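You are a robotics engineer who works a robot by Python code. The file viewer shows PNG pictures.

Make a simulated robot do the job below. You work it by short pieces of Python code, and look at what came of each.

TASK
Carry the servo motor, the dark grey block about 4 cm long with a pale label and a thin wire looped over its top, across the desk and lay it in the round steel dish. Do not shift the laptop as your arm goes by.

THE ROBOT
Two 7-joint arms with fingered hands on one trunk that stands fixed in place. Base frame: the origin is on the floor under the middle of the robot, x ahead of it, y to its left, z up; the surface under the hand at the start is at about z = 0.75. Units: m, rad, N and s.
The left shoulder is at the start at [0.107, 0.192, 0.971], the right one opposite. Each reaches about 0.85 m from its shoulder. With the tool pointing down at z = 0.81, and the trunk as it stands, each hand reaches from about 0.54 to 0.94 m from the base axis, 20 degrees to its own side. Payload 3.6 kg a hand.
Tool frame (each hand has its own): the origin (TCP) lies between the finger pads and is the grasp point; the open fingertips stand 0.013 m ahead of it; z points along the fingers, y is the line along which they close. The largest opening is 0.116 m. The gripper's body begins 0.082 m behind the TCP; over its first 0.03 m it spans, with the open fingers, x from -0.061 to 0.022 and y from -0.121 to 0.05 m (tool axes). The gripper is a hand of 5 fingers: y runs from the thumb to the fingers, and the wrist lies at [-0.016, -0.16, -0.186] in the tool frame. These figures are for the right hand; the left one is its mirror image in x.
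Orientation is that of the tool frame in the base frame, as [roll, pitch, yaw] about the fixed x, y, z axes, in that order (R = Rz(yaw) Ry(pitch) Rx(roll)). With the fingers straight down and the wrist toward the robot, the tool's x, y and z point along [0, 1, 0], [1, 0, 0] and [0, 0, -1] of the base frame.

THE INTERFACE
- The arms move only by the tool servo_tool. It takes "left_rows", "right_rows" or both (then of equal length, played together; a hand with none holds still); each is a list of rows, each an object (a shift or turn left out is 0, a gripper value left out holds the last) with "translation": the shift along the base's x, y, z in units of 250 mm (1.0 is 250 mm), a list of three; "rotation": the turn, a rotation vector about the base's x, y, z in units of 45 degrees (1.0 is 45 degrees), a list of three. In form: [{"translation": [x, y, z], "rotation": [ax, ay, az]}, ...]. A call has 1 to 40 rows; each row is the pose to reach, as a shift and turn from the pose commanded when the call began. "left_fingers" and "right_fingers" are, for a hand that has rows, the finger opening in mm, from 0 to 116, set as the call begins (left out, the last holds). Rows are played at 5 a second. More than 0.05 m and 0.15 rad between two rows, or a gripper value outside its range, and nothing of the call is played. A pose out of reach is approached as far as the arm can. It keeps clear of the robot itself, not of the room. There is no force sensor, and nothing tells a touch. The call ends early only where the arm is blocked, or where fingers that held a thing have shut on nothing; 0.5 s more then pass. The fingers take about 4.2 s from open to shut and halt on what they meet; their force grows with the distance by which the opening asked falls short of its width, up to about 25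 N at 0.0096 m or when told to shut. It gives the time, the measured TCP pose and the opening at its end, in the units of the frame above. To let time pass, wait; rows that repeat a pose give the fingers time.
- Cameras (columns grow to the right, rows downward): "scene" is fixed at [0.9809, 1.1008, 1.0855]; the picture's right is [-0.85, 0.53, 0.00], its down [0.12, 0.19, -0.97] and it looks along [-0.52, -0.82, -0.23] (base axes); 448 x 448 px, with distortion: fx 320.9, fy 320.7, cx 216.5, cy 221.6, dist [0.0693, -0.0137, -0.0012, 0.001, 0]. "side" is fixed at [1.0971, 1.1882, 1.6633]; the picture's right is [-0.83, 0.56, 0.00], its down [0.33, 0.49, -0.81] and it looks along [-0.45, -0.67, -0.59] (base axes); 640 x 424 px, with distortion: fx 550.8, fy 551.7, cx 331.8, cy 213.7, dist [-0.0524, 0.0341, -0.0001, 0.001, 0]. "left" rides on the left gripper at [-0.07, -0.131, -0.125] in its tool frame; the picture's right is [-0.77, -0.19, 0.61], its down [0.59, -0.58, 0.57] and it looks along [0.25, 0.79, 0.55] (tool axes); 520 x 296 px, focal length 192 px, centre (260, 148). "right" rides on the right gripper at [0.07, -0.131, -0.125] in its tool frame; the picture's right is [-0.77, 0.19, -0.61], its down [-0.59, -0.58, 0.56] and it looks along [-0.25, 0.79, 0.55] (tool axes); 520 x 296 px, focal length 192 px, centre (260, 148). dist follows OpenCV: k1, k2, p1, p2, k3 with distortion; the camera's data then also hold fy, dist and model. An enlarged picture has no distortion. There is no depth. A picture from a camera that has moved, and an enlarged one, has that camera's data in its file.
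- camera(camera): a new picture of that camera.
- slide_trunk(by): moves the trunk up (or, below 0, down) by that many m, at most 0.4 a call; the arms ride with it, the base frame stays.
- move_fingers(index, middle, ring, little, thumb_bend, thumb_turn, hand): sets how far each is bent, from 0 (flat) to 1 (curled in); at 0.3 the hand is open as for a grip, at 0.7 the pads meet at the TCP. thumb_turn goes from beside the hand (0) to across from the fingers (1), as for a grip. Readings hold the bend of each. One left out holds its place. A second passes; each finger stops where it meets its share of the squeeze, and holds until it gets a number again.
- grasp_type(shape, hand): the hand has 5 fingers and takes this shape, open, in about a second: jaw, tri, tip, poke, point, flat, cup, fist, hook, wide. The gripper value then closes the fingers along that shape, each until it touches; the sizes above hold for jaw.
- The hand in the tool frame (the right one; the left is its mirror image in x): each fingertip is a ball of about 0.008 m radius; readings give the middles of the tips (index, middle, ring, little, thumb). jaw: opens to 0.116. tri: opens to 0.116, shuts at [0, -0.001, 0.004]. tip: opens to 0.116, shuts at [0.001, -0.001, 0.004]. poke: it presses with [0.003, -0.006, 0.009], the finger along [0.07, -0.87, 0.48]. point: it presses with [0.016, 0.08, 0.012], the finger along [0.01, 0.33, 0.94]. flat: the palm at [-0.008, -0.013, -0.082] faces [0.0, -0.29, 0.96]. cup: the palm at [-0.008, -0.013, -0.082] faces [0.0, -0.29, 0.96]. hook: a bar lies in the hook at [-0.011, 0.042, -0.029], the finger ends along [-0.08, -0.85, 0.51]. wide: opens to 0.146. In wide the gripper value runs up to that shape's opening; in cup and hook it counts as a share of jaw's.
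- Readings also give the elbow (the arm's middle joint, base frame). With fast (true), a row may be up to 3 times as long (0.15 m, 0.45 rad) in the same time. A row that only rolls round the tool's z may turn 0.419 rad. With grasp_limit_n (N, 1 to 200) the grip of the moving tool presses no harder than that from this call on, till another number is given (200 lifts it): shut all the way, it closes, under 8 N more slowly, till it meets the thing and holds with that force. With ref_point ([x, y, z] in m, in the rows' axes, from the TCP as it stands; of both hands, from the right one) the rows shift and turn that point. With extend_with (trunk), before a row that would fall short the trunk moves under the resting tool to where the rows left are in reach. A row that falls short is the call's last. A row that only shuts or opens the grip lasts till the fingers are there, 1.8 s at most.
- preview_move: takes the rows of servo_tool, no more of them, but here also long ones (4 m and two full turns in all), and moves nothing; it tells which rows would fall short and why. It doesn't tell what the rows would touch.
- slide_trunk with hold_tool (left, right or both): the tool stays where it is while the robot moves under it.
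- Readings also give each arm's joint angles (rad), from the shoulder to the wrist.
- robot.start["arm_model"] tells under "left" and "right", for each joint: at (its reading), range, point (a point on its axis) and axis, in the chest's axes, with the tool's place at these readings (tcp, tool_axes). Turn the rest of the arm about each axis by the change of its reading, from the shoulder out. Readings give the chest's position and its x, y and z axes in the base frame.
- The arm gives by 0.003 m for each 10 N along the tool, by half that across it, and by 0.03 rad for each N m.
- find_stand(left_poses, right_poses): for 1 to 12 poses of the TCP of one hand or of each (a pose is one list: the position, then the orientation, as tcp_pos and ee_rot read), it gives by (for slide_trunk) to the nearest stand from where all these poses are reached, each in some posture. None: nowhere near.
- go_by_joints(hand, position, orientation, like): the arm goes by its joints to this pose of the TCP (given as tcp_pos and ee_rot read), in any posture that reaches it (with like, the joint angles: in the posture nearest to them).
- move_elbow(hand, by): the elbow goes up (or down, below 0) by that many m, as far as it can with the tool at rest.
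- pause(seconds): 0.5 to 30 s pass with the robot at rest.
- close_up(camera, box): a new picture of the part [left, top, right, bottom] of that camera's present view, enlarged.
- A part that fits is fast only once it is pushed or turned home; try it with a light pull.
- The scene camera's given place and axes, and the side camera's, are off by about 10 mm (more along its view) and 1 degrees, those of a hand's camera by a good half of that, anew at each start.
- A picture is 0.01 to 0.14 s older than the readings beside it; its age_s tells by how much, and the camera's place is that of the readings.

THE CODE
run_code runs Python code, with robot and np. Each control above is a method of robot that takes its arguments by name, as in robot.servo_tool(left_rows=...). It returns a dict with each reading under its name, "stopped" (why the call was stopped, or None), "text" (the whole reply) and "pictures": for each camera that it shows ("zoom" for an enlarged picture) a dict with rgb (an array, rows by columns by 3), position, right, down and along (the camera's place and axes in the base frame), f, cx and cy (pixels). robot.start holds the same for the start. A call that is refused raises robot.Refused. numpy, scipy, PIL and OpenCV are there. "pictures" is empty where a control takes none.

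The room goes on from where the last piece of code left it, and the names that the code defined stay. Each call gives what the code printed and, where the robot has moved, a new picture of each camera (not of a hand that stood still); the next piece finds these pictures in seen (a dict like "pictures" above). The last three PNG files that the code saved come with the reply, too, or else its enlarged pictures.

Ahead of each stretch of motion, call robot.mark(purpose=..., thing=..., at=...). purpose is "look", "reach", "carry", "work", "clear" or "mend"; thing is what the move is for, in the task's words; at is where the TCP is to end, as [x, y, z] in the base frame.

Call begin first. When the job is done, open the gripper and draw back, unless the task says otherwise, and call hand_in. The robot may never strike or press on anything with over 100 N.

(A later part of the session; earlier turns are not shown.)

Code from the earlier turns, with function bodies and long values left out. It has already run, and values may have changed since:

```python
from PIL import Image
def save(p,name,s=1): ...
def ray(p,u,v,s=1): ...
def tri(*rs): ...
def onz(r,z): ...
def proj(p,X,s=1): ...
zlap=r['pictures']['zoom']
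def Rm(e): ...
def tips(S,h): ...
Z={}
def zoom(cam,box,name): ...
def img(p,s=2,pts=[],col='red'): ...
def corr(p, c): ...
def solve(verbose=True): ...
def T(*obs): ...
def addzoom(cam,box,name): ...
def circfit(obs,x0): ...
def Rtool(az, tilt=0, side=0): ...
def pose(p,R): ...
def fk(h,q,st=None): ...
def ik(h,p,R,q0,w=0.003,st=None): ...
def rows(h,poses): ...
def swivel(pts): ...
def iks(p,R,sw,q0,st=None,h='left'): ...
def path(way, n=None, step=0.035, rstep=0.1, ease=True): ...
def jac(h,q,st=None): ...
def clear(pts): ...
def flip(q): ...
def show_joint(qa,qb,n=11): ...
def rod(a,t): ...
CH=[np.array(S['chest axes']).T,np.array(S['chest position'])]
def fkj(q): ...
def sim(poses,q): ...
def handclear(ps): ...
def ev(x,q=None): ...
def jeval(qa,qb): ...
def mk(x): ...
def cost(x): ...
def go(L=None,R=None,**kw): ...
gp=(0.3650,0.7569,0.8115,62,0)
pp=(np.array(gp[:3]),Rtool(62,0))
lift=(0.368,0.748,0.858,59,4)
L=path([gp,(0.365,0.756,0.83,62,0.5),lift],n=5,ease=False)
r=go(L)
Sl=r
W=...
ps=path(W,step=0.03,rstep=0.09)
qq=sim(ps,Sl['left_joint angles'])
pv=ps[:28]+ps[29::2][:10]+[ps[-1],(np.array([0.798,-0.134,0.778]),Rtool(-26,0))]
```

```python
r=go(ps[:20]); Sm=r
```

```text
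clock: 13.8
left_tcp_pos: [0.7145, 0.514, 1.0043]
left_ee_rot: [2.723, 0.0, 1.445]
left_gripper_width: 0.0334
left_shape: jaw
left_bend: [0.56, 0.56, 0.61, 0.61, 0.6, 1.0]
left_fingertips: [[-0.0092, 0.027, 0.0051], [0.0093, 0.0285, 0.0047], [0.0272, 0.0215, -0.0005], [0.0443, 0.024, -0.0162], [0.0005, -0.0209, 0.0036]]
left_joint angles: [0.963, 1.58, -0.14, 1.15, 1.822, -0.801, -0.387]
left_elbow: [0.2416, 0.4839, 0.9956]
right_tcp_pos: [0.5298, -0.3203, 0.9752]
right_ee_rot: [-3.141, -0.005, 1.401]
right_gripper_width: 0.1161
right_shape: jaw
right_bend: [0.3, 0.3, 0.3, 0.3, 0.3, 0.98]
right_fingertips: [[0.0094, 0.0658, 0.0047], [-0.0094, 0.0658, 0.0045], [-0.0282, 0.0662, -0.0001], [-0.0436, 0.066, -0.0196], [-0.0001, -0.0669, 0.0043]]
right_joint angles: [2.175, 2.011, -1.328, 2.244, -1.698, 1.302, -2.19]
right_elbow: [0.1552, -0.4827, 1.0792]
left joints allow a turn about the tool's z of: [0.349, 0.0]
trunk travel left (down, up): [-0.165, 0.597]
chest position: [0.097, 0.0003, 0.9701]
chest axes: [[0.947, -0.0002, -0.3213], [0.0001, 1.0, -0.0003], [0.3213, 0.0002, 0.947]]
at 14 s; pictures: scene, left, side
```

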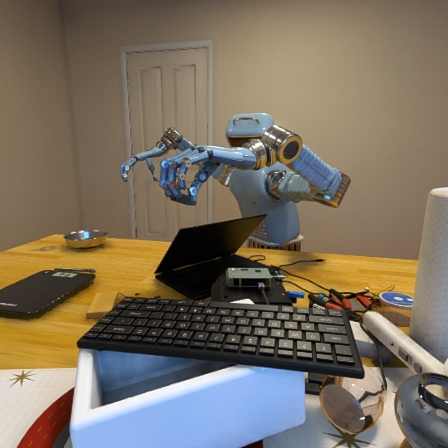

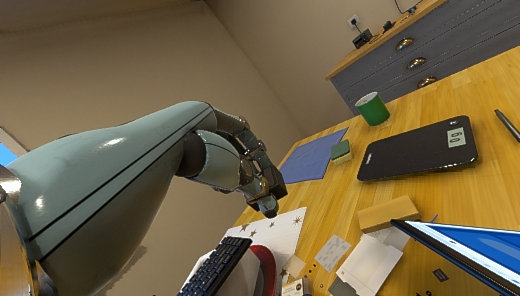

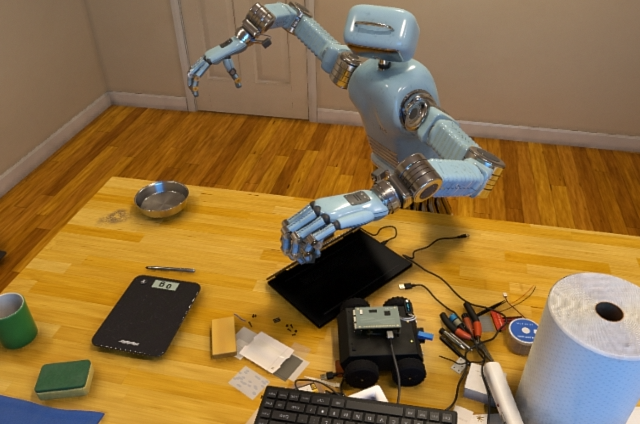

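```python
pvt=robot.preview_move(left_rows=rows('left',ps[20:]))['text']; print(pvt)
if pvt.startswith('every row'):
    r=go(ps[20:]); Sd=r; print(tips(r,'left').round(4))
    th=np.linspace(0,2*np.pi,16,endpoint=False)
    dishfit=circfit([('sD',318,420),('sD',976,330),('sD',740,192),('sD',560,558),('sD',450,255),('sD',850,487),('cD',220,298),('cD',738,255),('cD',560,213),('cD',400,339)],[0.80,-0.135,0.79,0.075])[0]; print(dishfit)
    rim=list(np.c_[dishfit[0]+dishfit[3]*np.cos(th),dishfit[1]+dishfit[3]*np.sin(th),np.full(16,dishfit[2])])
    for n,(cam,box) in zip(('1','2','3'),(('left',[160,140,400,276]),('right',[70,30,245,130]),('side',[108,155,214,225]))):
        q=addzoom(cam,box,'j'+n); img(q,2,rim).save('z'+n+'.png')
```

```text
every row is in reach
left fingertips at the last pose, as now bent (base frame): [[0.817, -0.155, 0.82], [0.826, -0.138, 0.821], [0.828, -0.12, 0.825], [0.837, -0.106, 0.842], [0.778, -0.125, 0.822]]
clock: 20.3
left_tcp_pos: [0.7958, -0.1363, 0.8266]
left_ee_rot: [3.138, 0.001, 1.122]
left_gripper_width: 0.0333
left_shape: jaw
left_bend: [0.56, 0.56, 0.61, 0.61, 0.6, 1.0]
left_fingertips: [[-0.0092, 0.027, 0.0051], [0.0093, 0.0285, 0.0047], [0.0272, 0.0215, -0.0005], [0.0443, 0.024, -0.0162], [0.0005, -0.0209, 0.0036]]
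left_joint angles: [1.805, 0.325, -0.934, 0.853, 0.911, -0.998, 0.475]
left_elbow: [0.4484, 0.1425, 0.9641]
right_tcp_pos: [0.53, -0.3207, 0.9748]
right_ee_rot: [-3.139, -0.005, 1.401]
right_gripper_width: 0.1161
right_shape: jaw
right_bend: [0.3, 0.3, 0.3, 0.3, 0.3, 0.98]
right_fingertips: [[0.0094, 0.0658, 0.0047], [-0.0094, 0.0658, 0.0045], [-0.0282, 0.0662, -0.0001], [-0.0436, 0.066, -0.0196], [-0.0001, -0.0669, 0.0043]]
right_joint angles: [2.166, 2.009, -1.335, 2.246, -1.705, 1.293, -2.185]
right_elbow: [0.1533, -0.4825, 1.079]
left joints allow a turn about the tool's z of: [0.349, -0.524]
trunk travel left (down, up): [-0.165, 0.597]
chest position: [0.0955, -0.0011, 0.974]
chest axes: [[0.9481, 0.0002, -0.3179], [-0.0001, 1.0, 0.0004], [0.3179, -0.0003, 0.9481]]
[[ 0.8161 -0.1563  0.8216]
 [ 0.8255 -0.1403  0.822 ]
 [ 0.827  -0.1211  0.8272]
 [ 0.8366 -0.1068  0.8428]
 [ 0.7772 -0.1268  0.8229]]
[ 0.8045 -0.1342  0.7911  0.0752]
at 20 s; pictures: scene, left, side, z1.png, z2.png, z3.png
```

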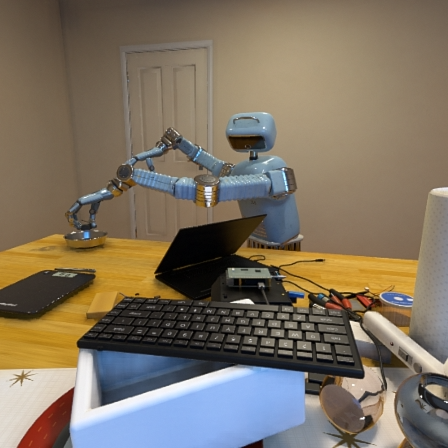

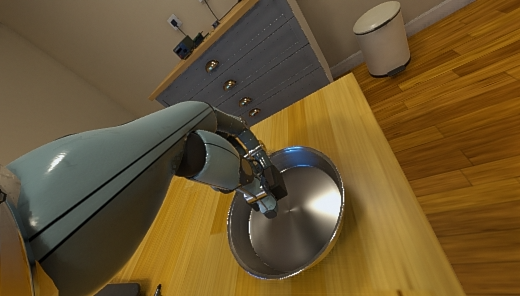

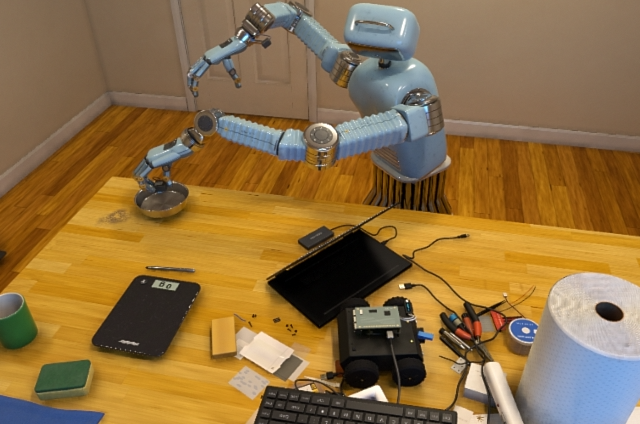

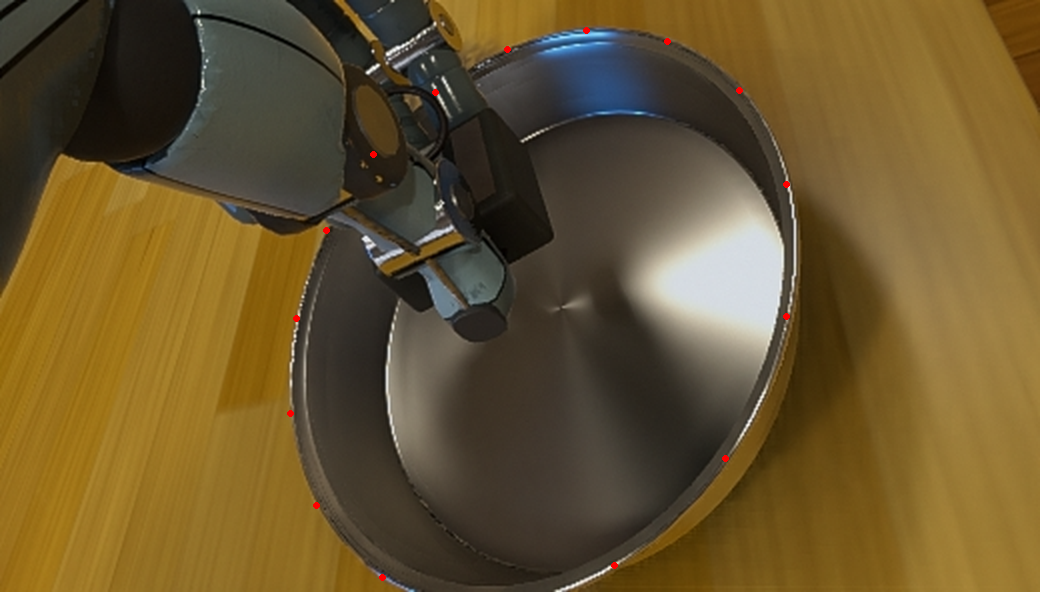

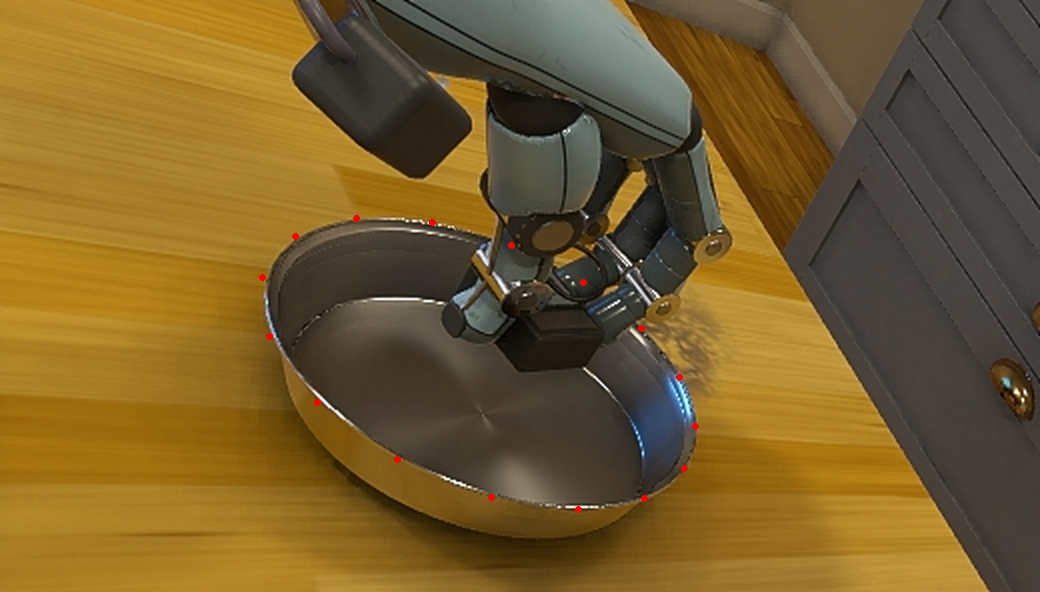

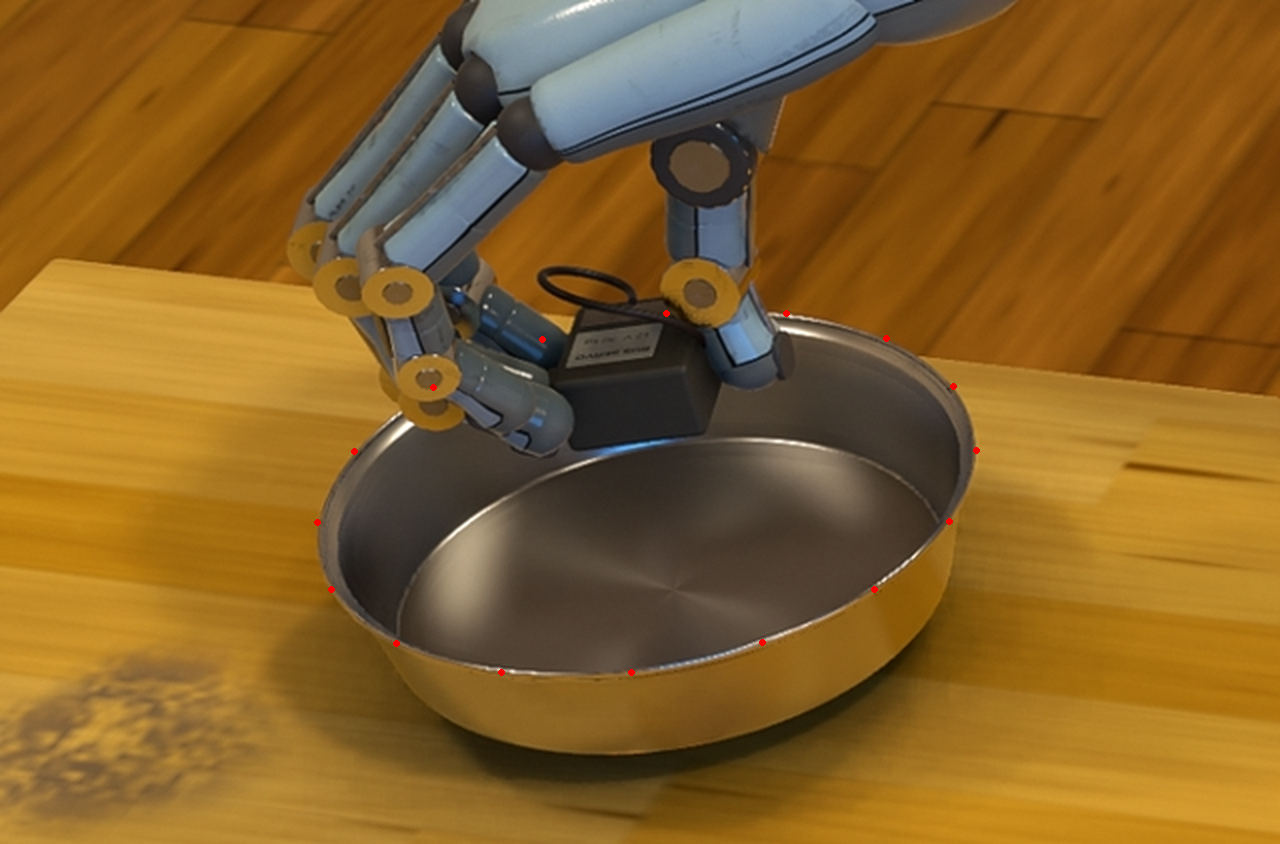

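```python
fl=T(('j1',562,307),('j2',484,415),('j3',673,590)); print('floor',fl)
print('servo low corner',T(('j1',552,240),('j2',517,371)))
zf=float(np.clip(fl[0][2],0.758,0.764))
dn=(0.793,-0.135,zf+0.0162,-26,0)
L=path([(0.798,-0.134,0.825,-26,0),(0.794,-0.135,0.80,-26,0),dn],n=7)
r=go(L); print(tips(r,'left').round(4))
for n,(cam,box) in zip(('1','2','3'),(('left',[160,140,400,276]),('right',[70,30,245,130]),('side',[108,155,214,225]))):
    q=addzoom(cam,box,'k'+n); img(q,2).save('z'+n+'.png')
```

```text
floor (array([ 0.8046, -0.1351,  0.761 ]), [0.0004, 0.0007, 0.0004])
servo low corner (array([ 0.7748, -0.1466,  0.8139]), [0.0002, 0.0002])
clock: 21.9
left_tcp_pos: [0.7911, -0.1358, 0.78]
left_ee_rot: [3.136, 0.003, 1.122]
left_gripper_width: 0.0333
left_shape: jaw
left_bend: [0.56, 0.56, 0.61, 0.61, 0.6, 1.0]
left_fingertips: [[-0.0092, 0.027, 0.0051], [0.0093, 0.0285, 0.0047], [0.0272, 0.0215, -0.0005], [0.0443, 0.024, -0.0162], [0.0005, -0.0209, 0.0036]]
left_joint angles: [1.716, 0.323, -0.955, 0.906, 0.841, -0.948, 0.527]
left_elbow: [0.447, 0.1499, 0.9328]
right_tcp_pos: [0.5298, -0.3205, 0.9751]
right_ee_rot: [-3.141, -0.005, 1.401]
right_gripper_width: 0.1161
right_shape: jaw
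right_bend: [0.3, 0.3, 0.3, 0.3, 0.3, 0.98]
right_fingertips: [[0.0094, 0.0658, 0.0047], [-0.0094, 0.0658, 0.0045], [-0.0282, 0.0662, -0.0001], [-0.0436, 0.066, -0.0196], [-0.0001, -0.0669, 0.0043]]
right_joint angles: [2.166, 2.009, -1.335, 2.246, -1.705, 1.293, -2.185]
right_elbow: [0.1533, -0.4825, 1.079]
left joints allow a turn about the tool's z of: [0.349, -0.698]
trunk travel left (down, up): [-0.165, 0.597]
chest position: [0.0952, -0.001, 0.9741]
chest axes: [[0.9483, 0.0002, -0.3175], [-0.0001, 1.0, 0.0002], [0.3175, -0.0002, 0.9483]]
[[ 0.8115 -0.1558  0.7751]
 [ 0.8208 -0.1398  0.7754]
 [ 0.8223 -0.1206  0.7805]
 [ 0.8319 -0.1062  0.7962]
 [ 0.7725 -0.1263  0.7763]]
at 22 s; pictures: scene, left, side, z1.png, z2.png, z3.png
```

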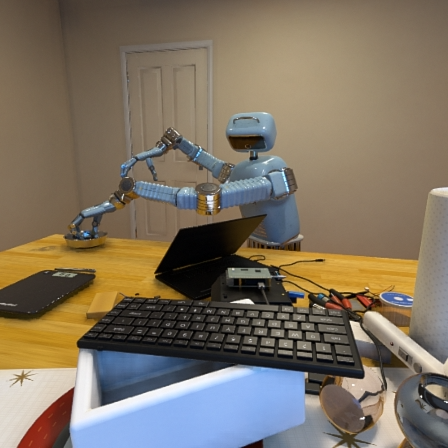

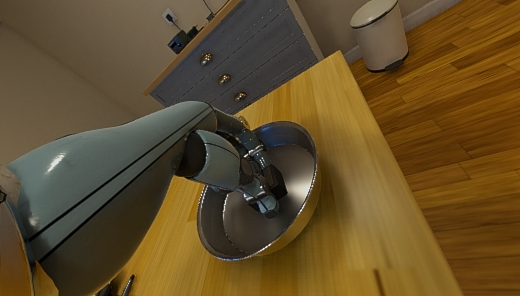

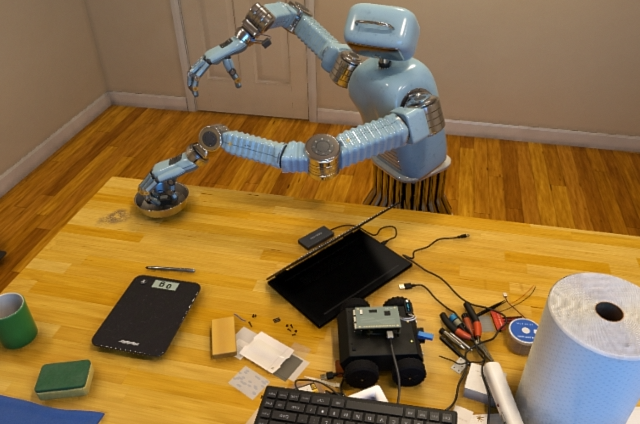

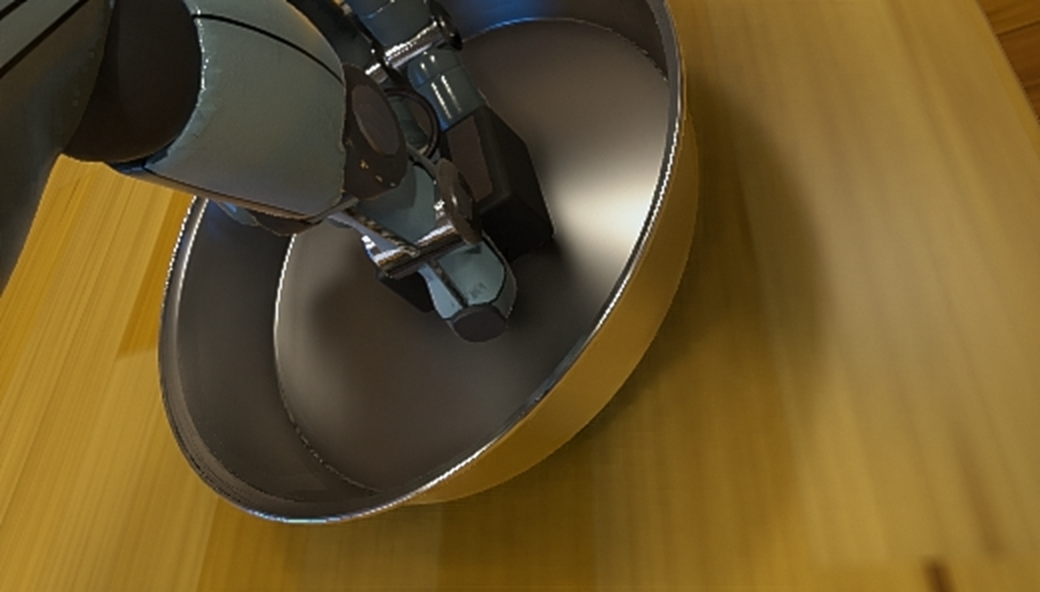

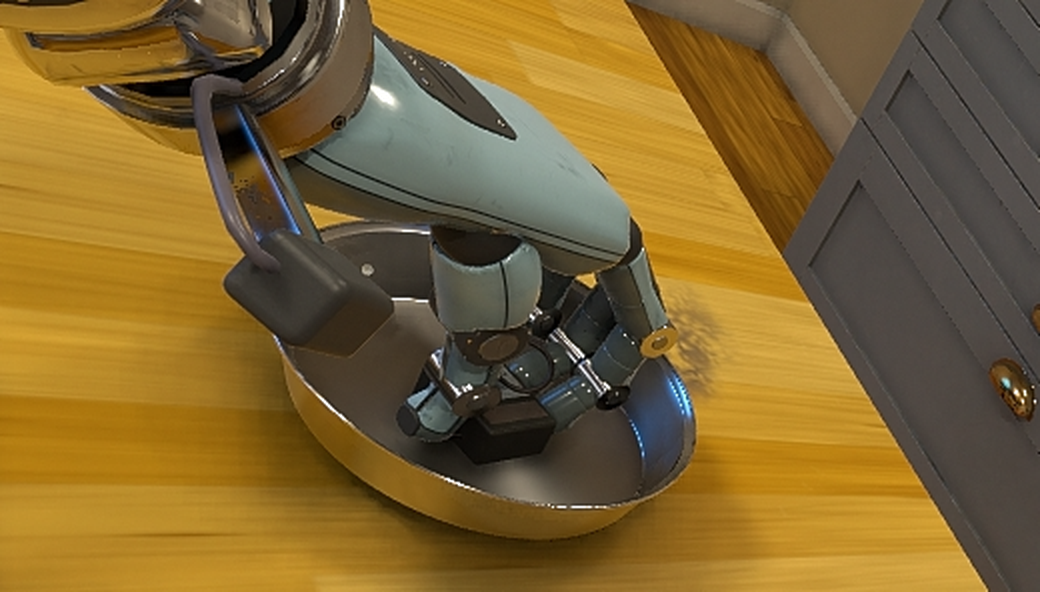

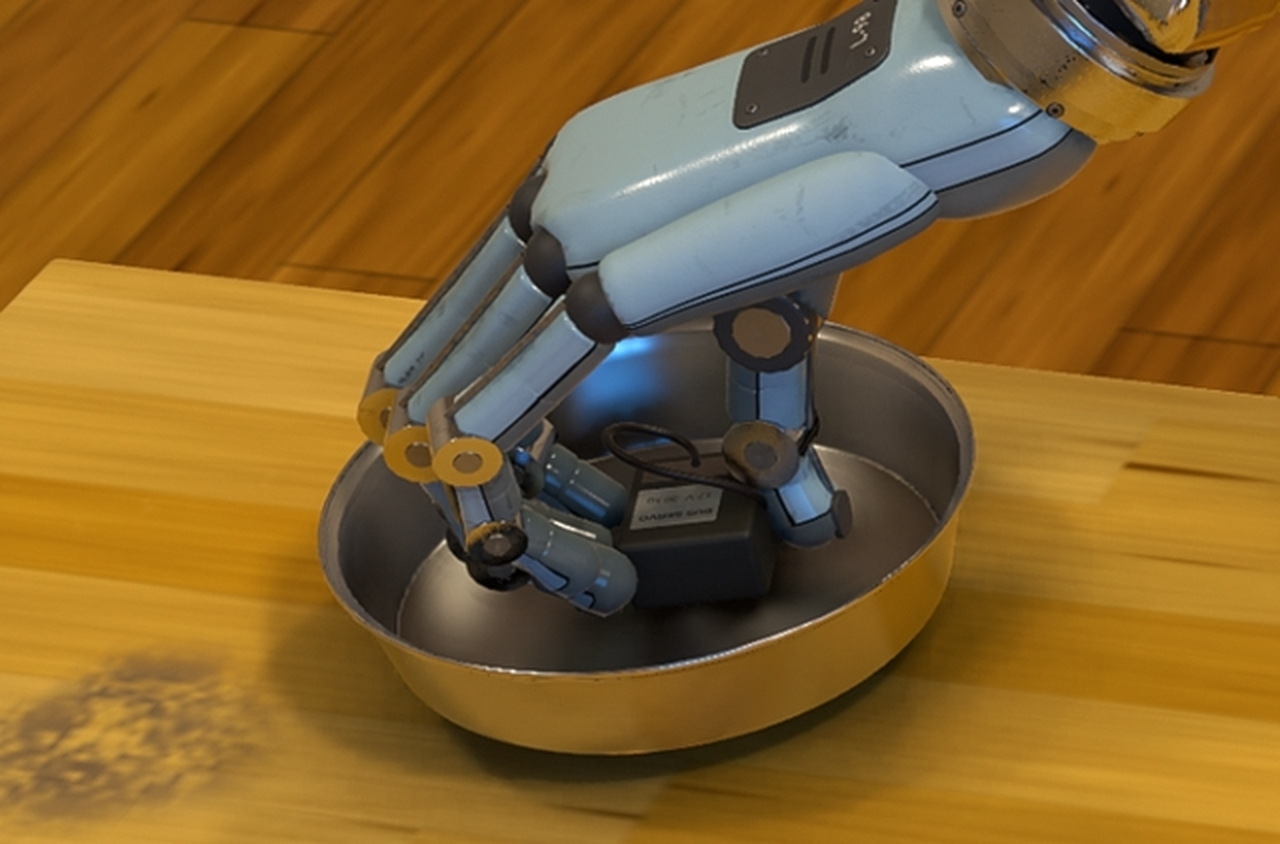

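```python
dn2=(0.7925,-0.135,dn[2]-0.0035,-26,1.5)
pd=(np.array(dn2[:3]),Rtool(-26,-1.5))
r=go([pd])
robot.mark(purpose='clear',thing='servo motor',at=[0.75,-0.10,0.91])
r=go([pd]*2,left_fingers=58); print(tips(r,'left').round(4))
for n,(cam,box) in zip(('1','2','3'),(('left',[160,140,400,276]),('right',[100,65,200,122]),('side',[108,155,214,225]))):
    q=addzoom(cam,box,'l'+n); img(q,2).save('z'+n+'.png')
```

```text
clock: 22.3
left_tcp_pos: [0.7918, -0.1355, 0.7779]
left_ee_rot: [3.111, 0.006, 1.121]
left_gripper_width: 0.0332
left_shape: jaw
left_bend: [0.57, 0.56, 0.61, 0.61, 0.6, 1.0]
left_fingertips: [[-0.0092, 0.027, 0.0051], [0.0093, 0.0285, 0.0047], [0.0272, 0.0215, -0.0005], [0.0443, 0.024, -0.0162], [-0.0004, -0.0219, 0.0032]]
left_joint angles: [1.712, 0.347, -0.991, 0.944, 0.838, -0.92, 0.574]
left_elbow: [0.4504, 0.1562, 0.9338]
right_tcp_pos: [0.5295, -0.3202, 0.9752]
right_ee_rot: [-3.141, -0.005, 1.401]
right_gripper_width: 0.1161
right_shape: jaw
right_bend: [0.3, 0.3, 0.3, 0.3, 0.3, 0.98]
right_fingertips: [[0.0094, 0.0658, 0.0047], [-0.0094, 0.0658, 0.0045], [-0.0282, 0.0662, -0.0001], [-0.0436, 0.066, -0.0196], [-0.0001, -0.0669, 0.0043]]
right_joint angles: [2.168, 2.011, -1.333, 2.246, -1.703, 1.295, -2.187]
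right_elbow: [0.1534, -0.484, 1.0795]
left joints allow a turn about the tool's z of: [0.349, -0.698]
trunk travel left (down, up): [-0.165, 0.597]
chest position: [0.095, -0.0008, 0.9734]
chest axes: [[0.948, 0.0003, -0.3181], [-0.0003, 1.0, 0.0], [0.3181, 0.0001, 0.948]]
clock: 23.8
left_tcp_pos: [0.79, -0.1362, 0.7766]
left_ee_rot: [3.12, 0.004, 1.122]
left_gripper_width: 0.0537
left_shape: jaw
left_bend: [0.52, 0.52, 0.5, 0.5, 0.51, 1.0]
left_fingertips: [[-0.0092, 0.0342, 0.0047], [0.0105, 0.0352, 0.0042], [0.0272, 0.0368, 0.0007], [0.0435, 0.0399, -0.0168], [-0.0006, -0.0348, 0.0045]]
left_joint angles: [1.712, 0.344, -0.993, 0.941, 0.843, -0.925, 0.569]
left_elbow: [0.4505, 0.1566, 0.9337]
right_tcp_pos: [0.5296, -0.3203, 0.9752]
right_ee_rot: [-3.141, -0.005, 1.401]
right_gripper_width: 0.1161
right_shape: jaw
right_bend: [0.3, 0.3, 0.3, 0.3, 0.3, 0.98]
right_fingertips: [[0.0094, 0.0658, 0.0047], [-0.0094, 0.0658, 0.0045], [-0.0282, 0.0662, -0.0001], [-0.0436, 0.066, -0.0196], [-0.0001, -0.0669, 0.0043]]
right_joint angles: [2.168, 2.009, -1.333, 2.246, -1.703, 1.295, -2.187]
right_elbow: [0.1534, -0.484, 1.0795]
left joints allow a turn about the tool's z of: [0.349, -0.698]
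trunk travel left (down, up): [-0.165, 0.597]
chest position: [0.095, -0.001, 0.9733]
chest axes: [[0.948, 0.0002, -0.3183], [-0.0001, 1.0, 0.0002], [0.3183, -0.0001, 0.948]]
[[ 0.8169 -0.1594  0.7727]
 [ 0.8263 -0.1421  0.7731]
 [ 0.835  -0.1277  0.7766]
 [ 0.8445 -0.1141  0.7941]
 [ 0.7585 -0.1217  0.7714]]
at 24 s; pictures: scene, left, side, z1.png, z2.png, z3.png
```

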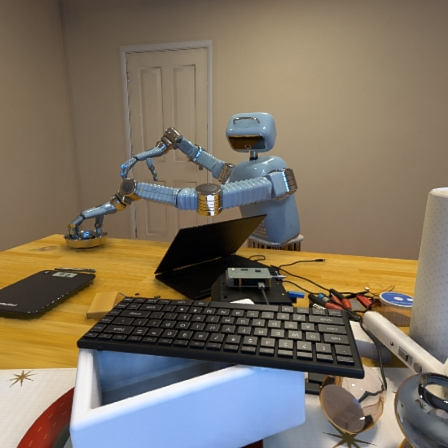

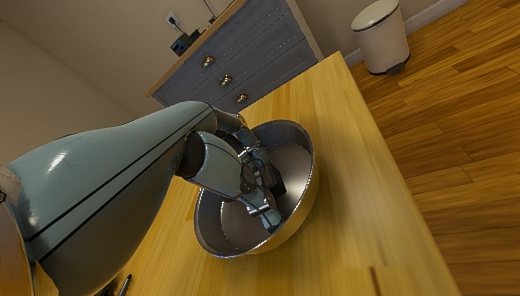

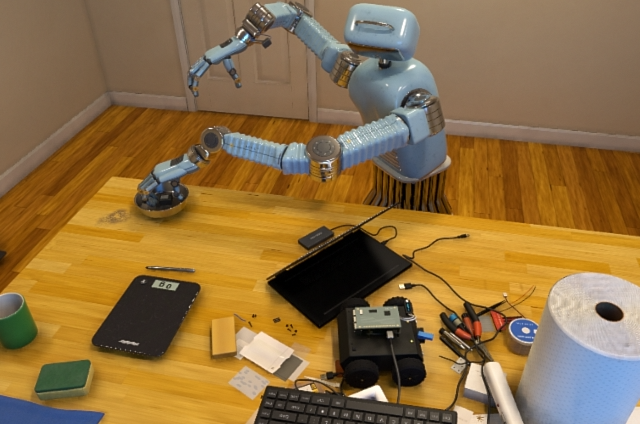

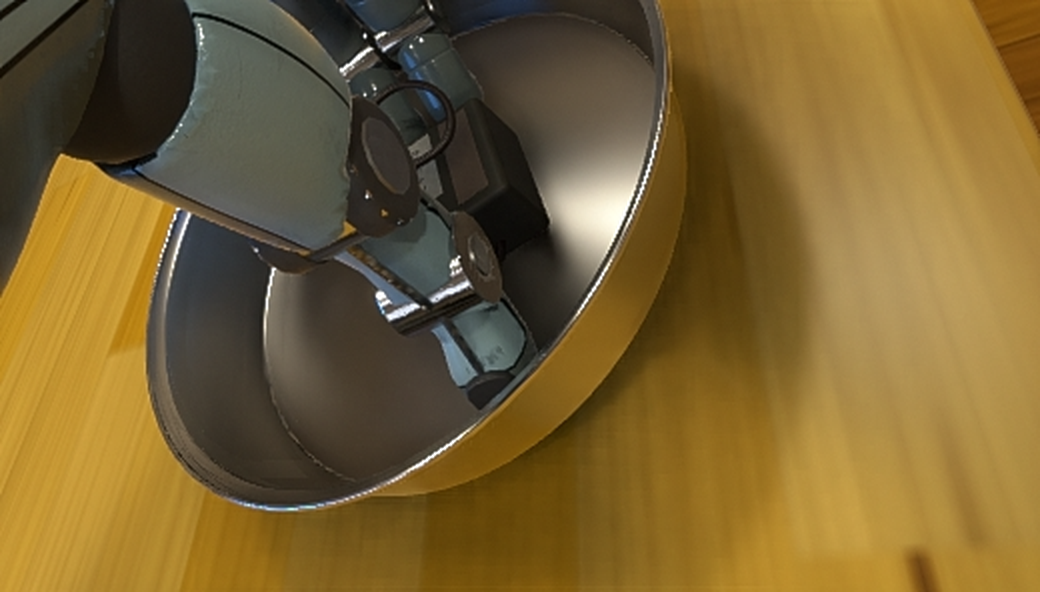

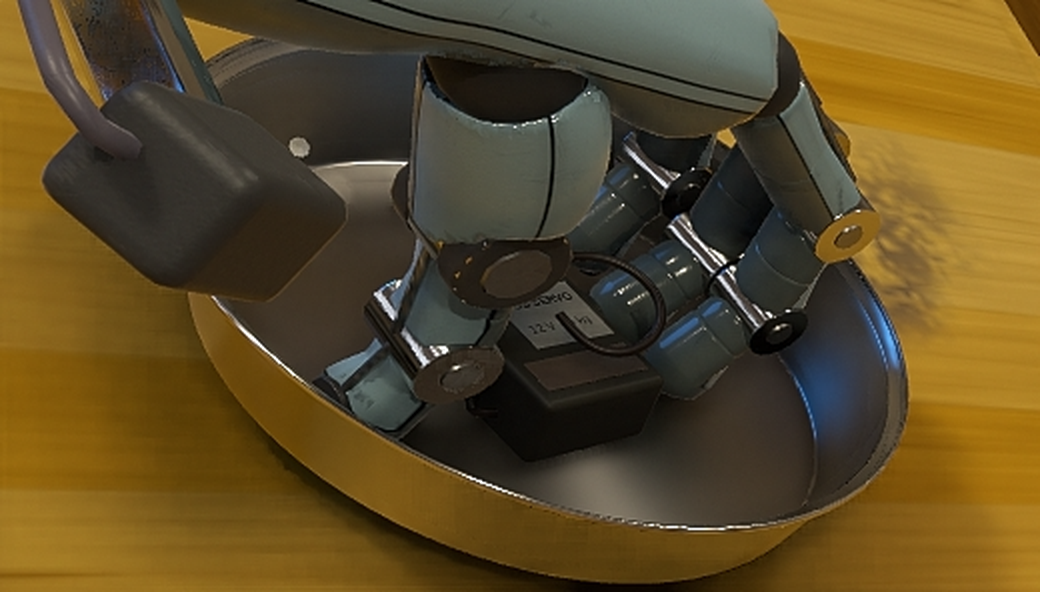

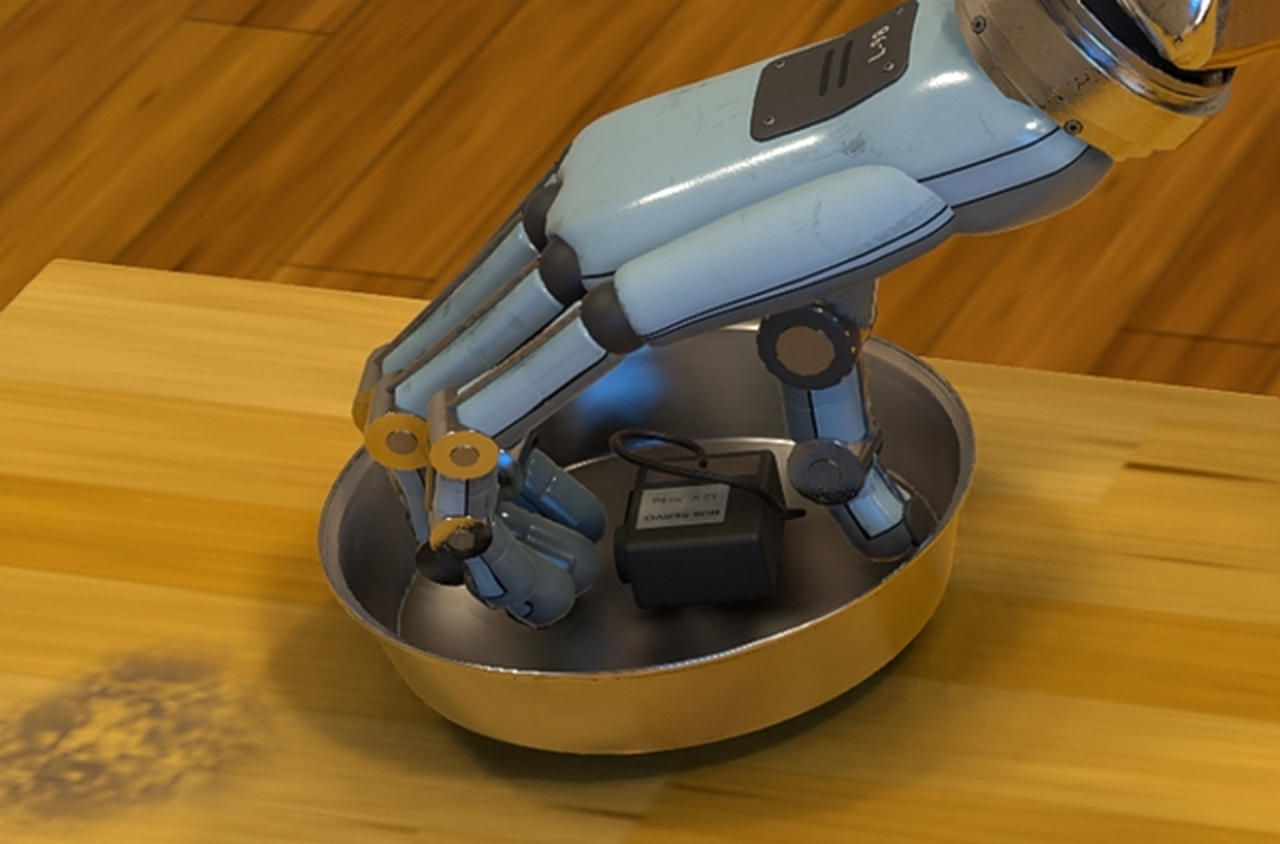

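```python
L=path([dn2,(0.7915,-0.135,0.825,-26,1.5),(0.765,-0.12,0.93,-26,1.5)],n=9)
qq=sim(L,r['left_joint angles']); c=min(clear(fkj(q)[3]) for q in qq); print(c,fkj(qq[-1])[3][3])
if c>0.13:
    robot.mark(purpose='clear',thing='servo motor',at=[0.765,-0.12,0.93])
    r=go(L)
    img(addzoom('side',[108,165,214,235],'e1')).save('z1.png')
    a=addzoom('side',[250,180,440,340],'e2'); Image.blend(img(a),img(zlap),0.5).save('z2.png')
    a=addzoom('side',[440,250,640,424],'e3'); Image.blend(img(a),img(Z['sRoll']),0.5).save('z3.png')
```

```text
0.23237795360905705 [0.45189017 0.17767583 1.0129587 ]
clock: 26.0
left_tcp_pos: [0.7638, -0.1207, 0.9317]
left_ee_rot: [3.118, 0.004, 1.121]
left_gripper_width: 0.0573
left_shape: jaw
left_bend: [0.5, 0.5, 0.5, 0.5, 0.5, 1.0]
left_fingertips: [[-0.0098, 0.0361, 0.0034], [0.0101, 0.0376, 0.0035], [0.0272, 0.0368, 0.0007], [0.0435, 0.0399, -0.0168], [0.0003, -0.038, 0.0049]]
left_joint angles: [1.913, 0.468, -0.888, 1.08, 0.983, -1.201, 0.55]
left_elbow: [0.4526, 0.1746, 1.0126]
right_tcp_pos: [0.5299, -0.3206, 0.9749]
right_ee_rot: [-3.139, -0.005, 1.401]
right_gripper_width: 0.1161
right_shape: jaw
right_bend: [0.3, 0.3, 0.3, 0.3, 0.3, 0.98]
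right_fingertips: [[0.0094, 0.0658, 0.0047], [-0.0094, 0.0658, 0.0045], [-0.0282, 0.0662, -0.0001], [-0.0436, 0.066, -0.0196], [-0.0001, -0.0669, 0.0043]]
right_joint angles: [2.168, 2.009, -1.332, 2.246, -1.703, 1.295, -2.187]
right_elbow: [0.1534, -0.484, 1.0795]
left joints allow a turn about the tool's z of: [0.524, -0.873]
trunk travel left (down, up): [-0.165, 0.597]
chest position: [0.0955, -0.0012, 0.9733]
chest axes: [[0.9478, 0.0001, -0.3187], [0.0, 1.0, 0.0003], [0.3187, -0.0003, 0.9478]]
at 26 s; pictures: scene, left, side, z1.png, z2.png, z3.png
```

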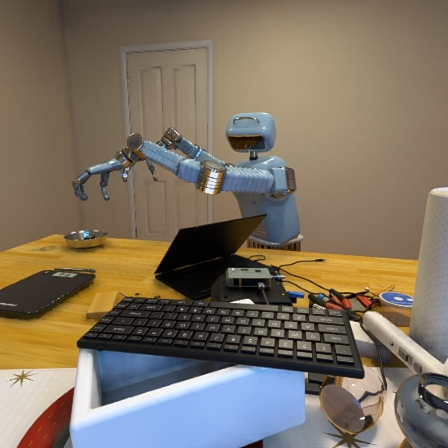

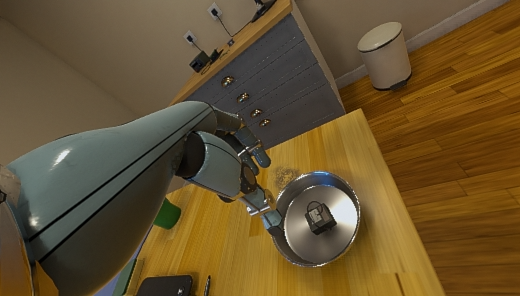

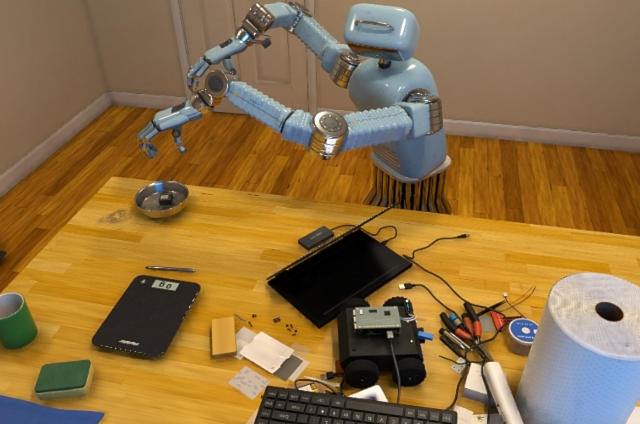

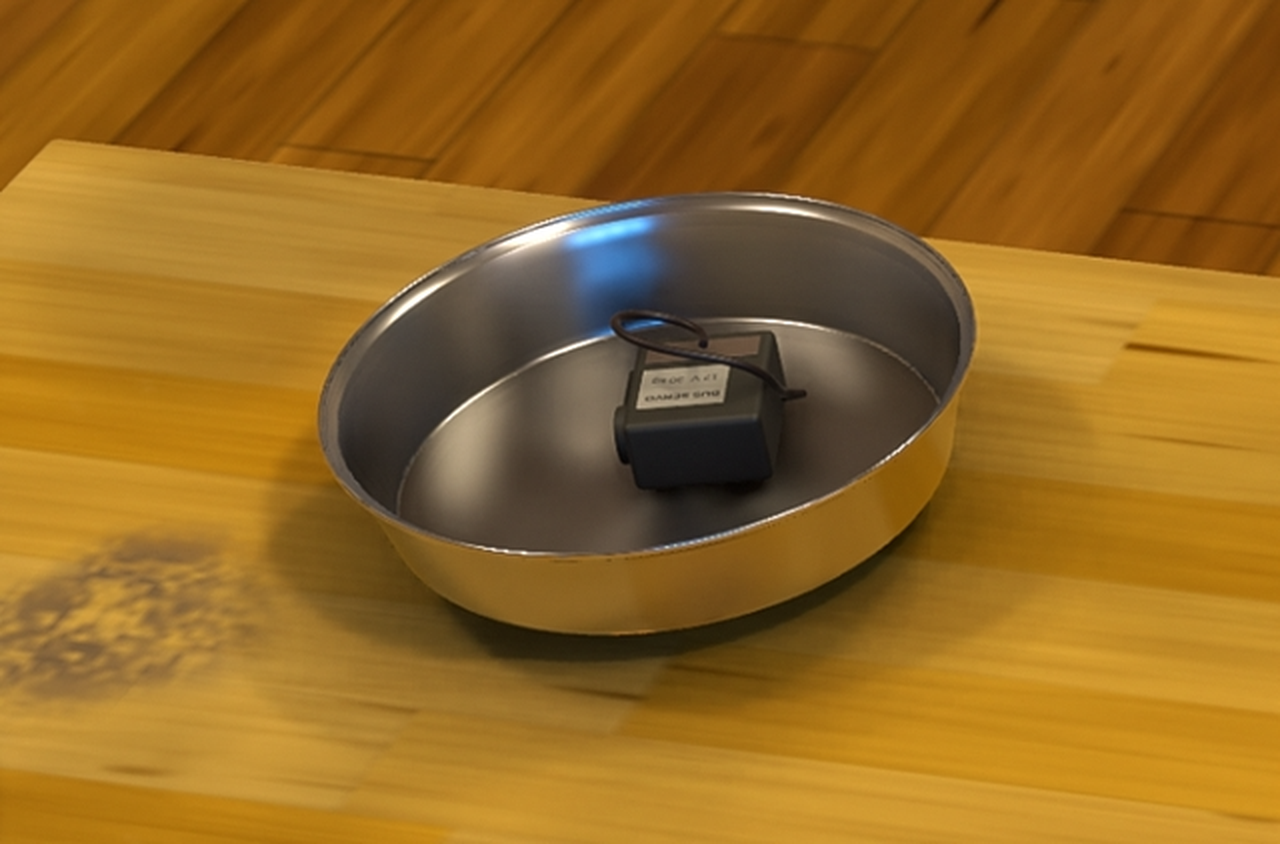

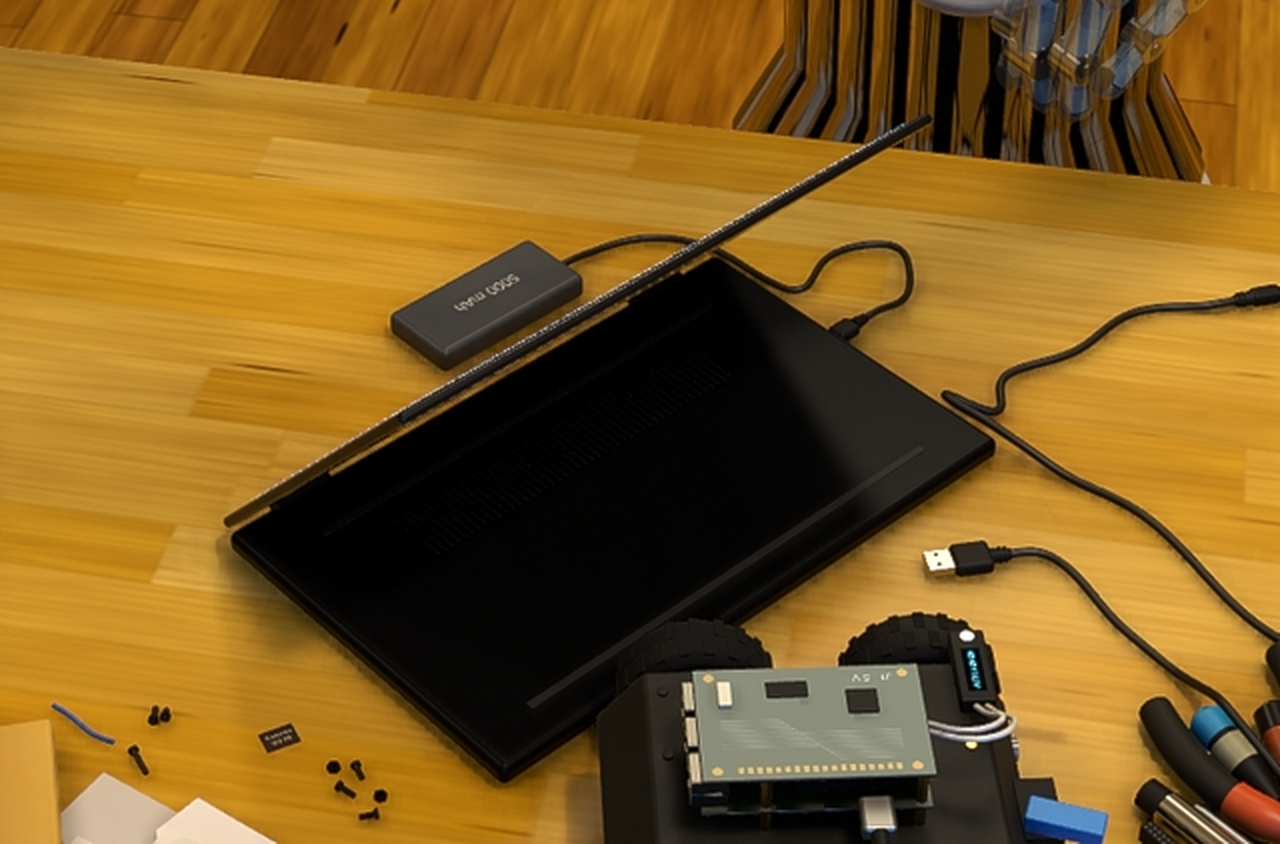

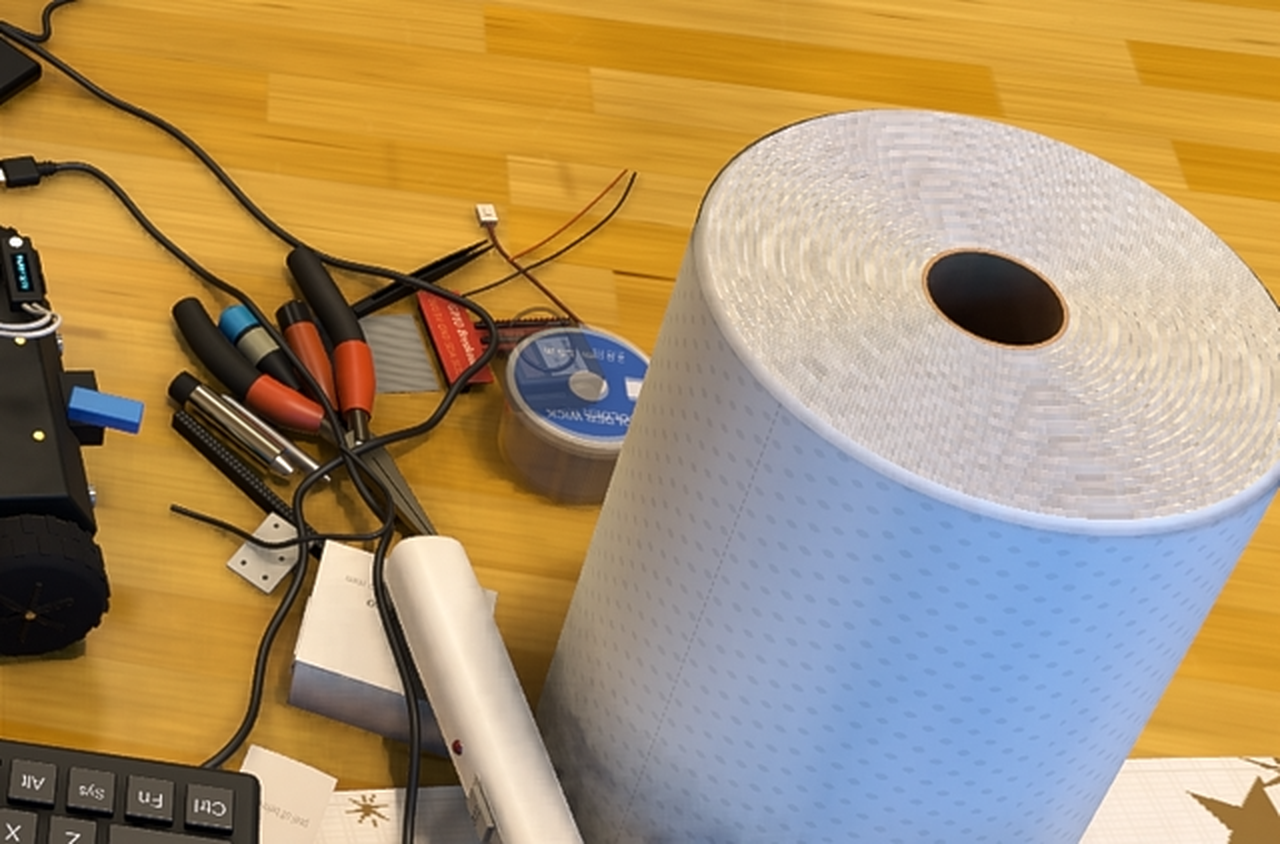

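Request:
hand_in()

```text
Handed in.
```

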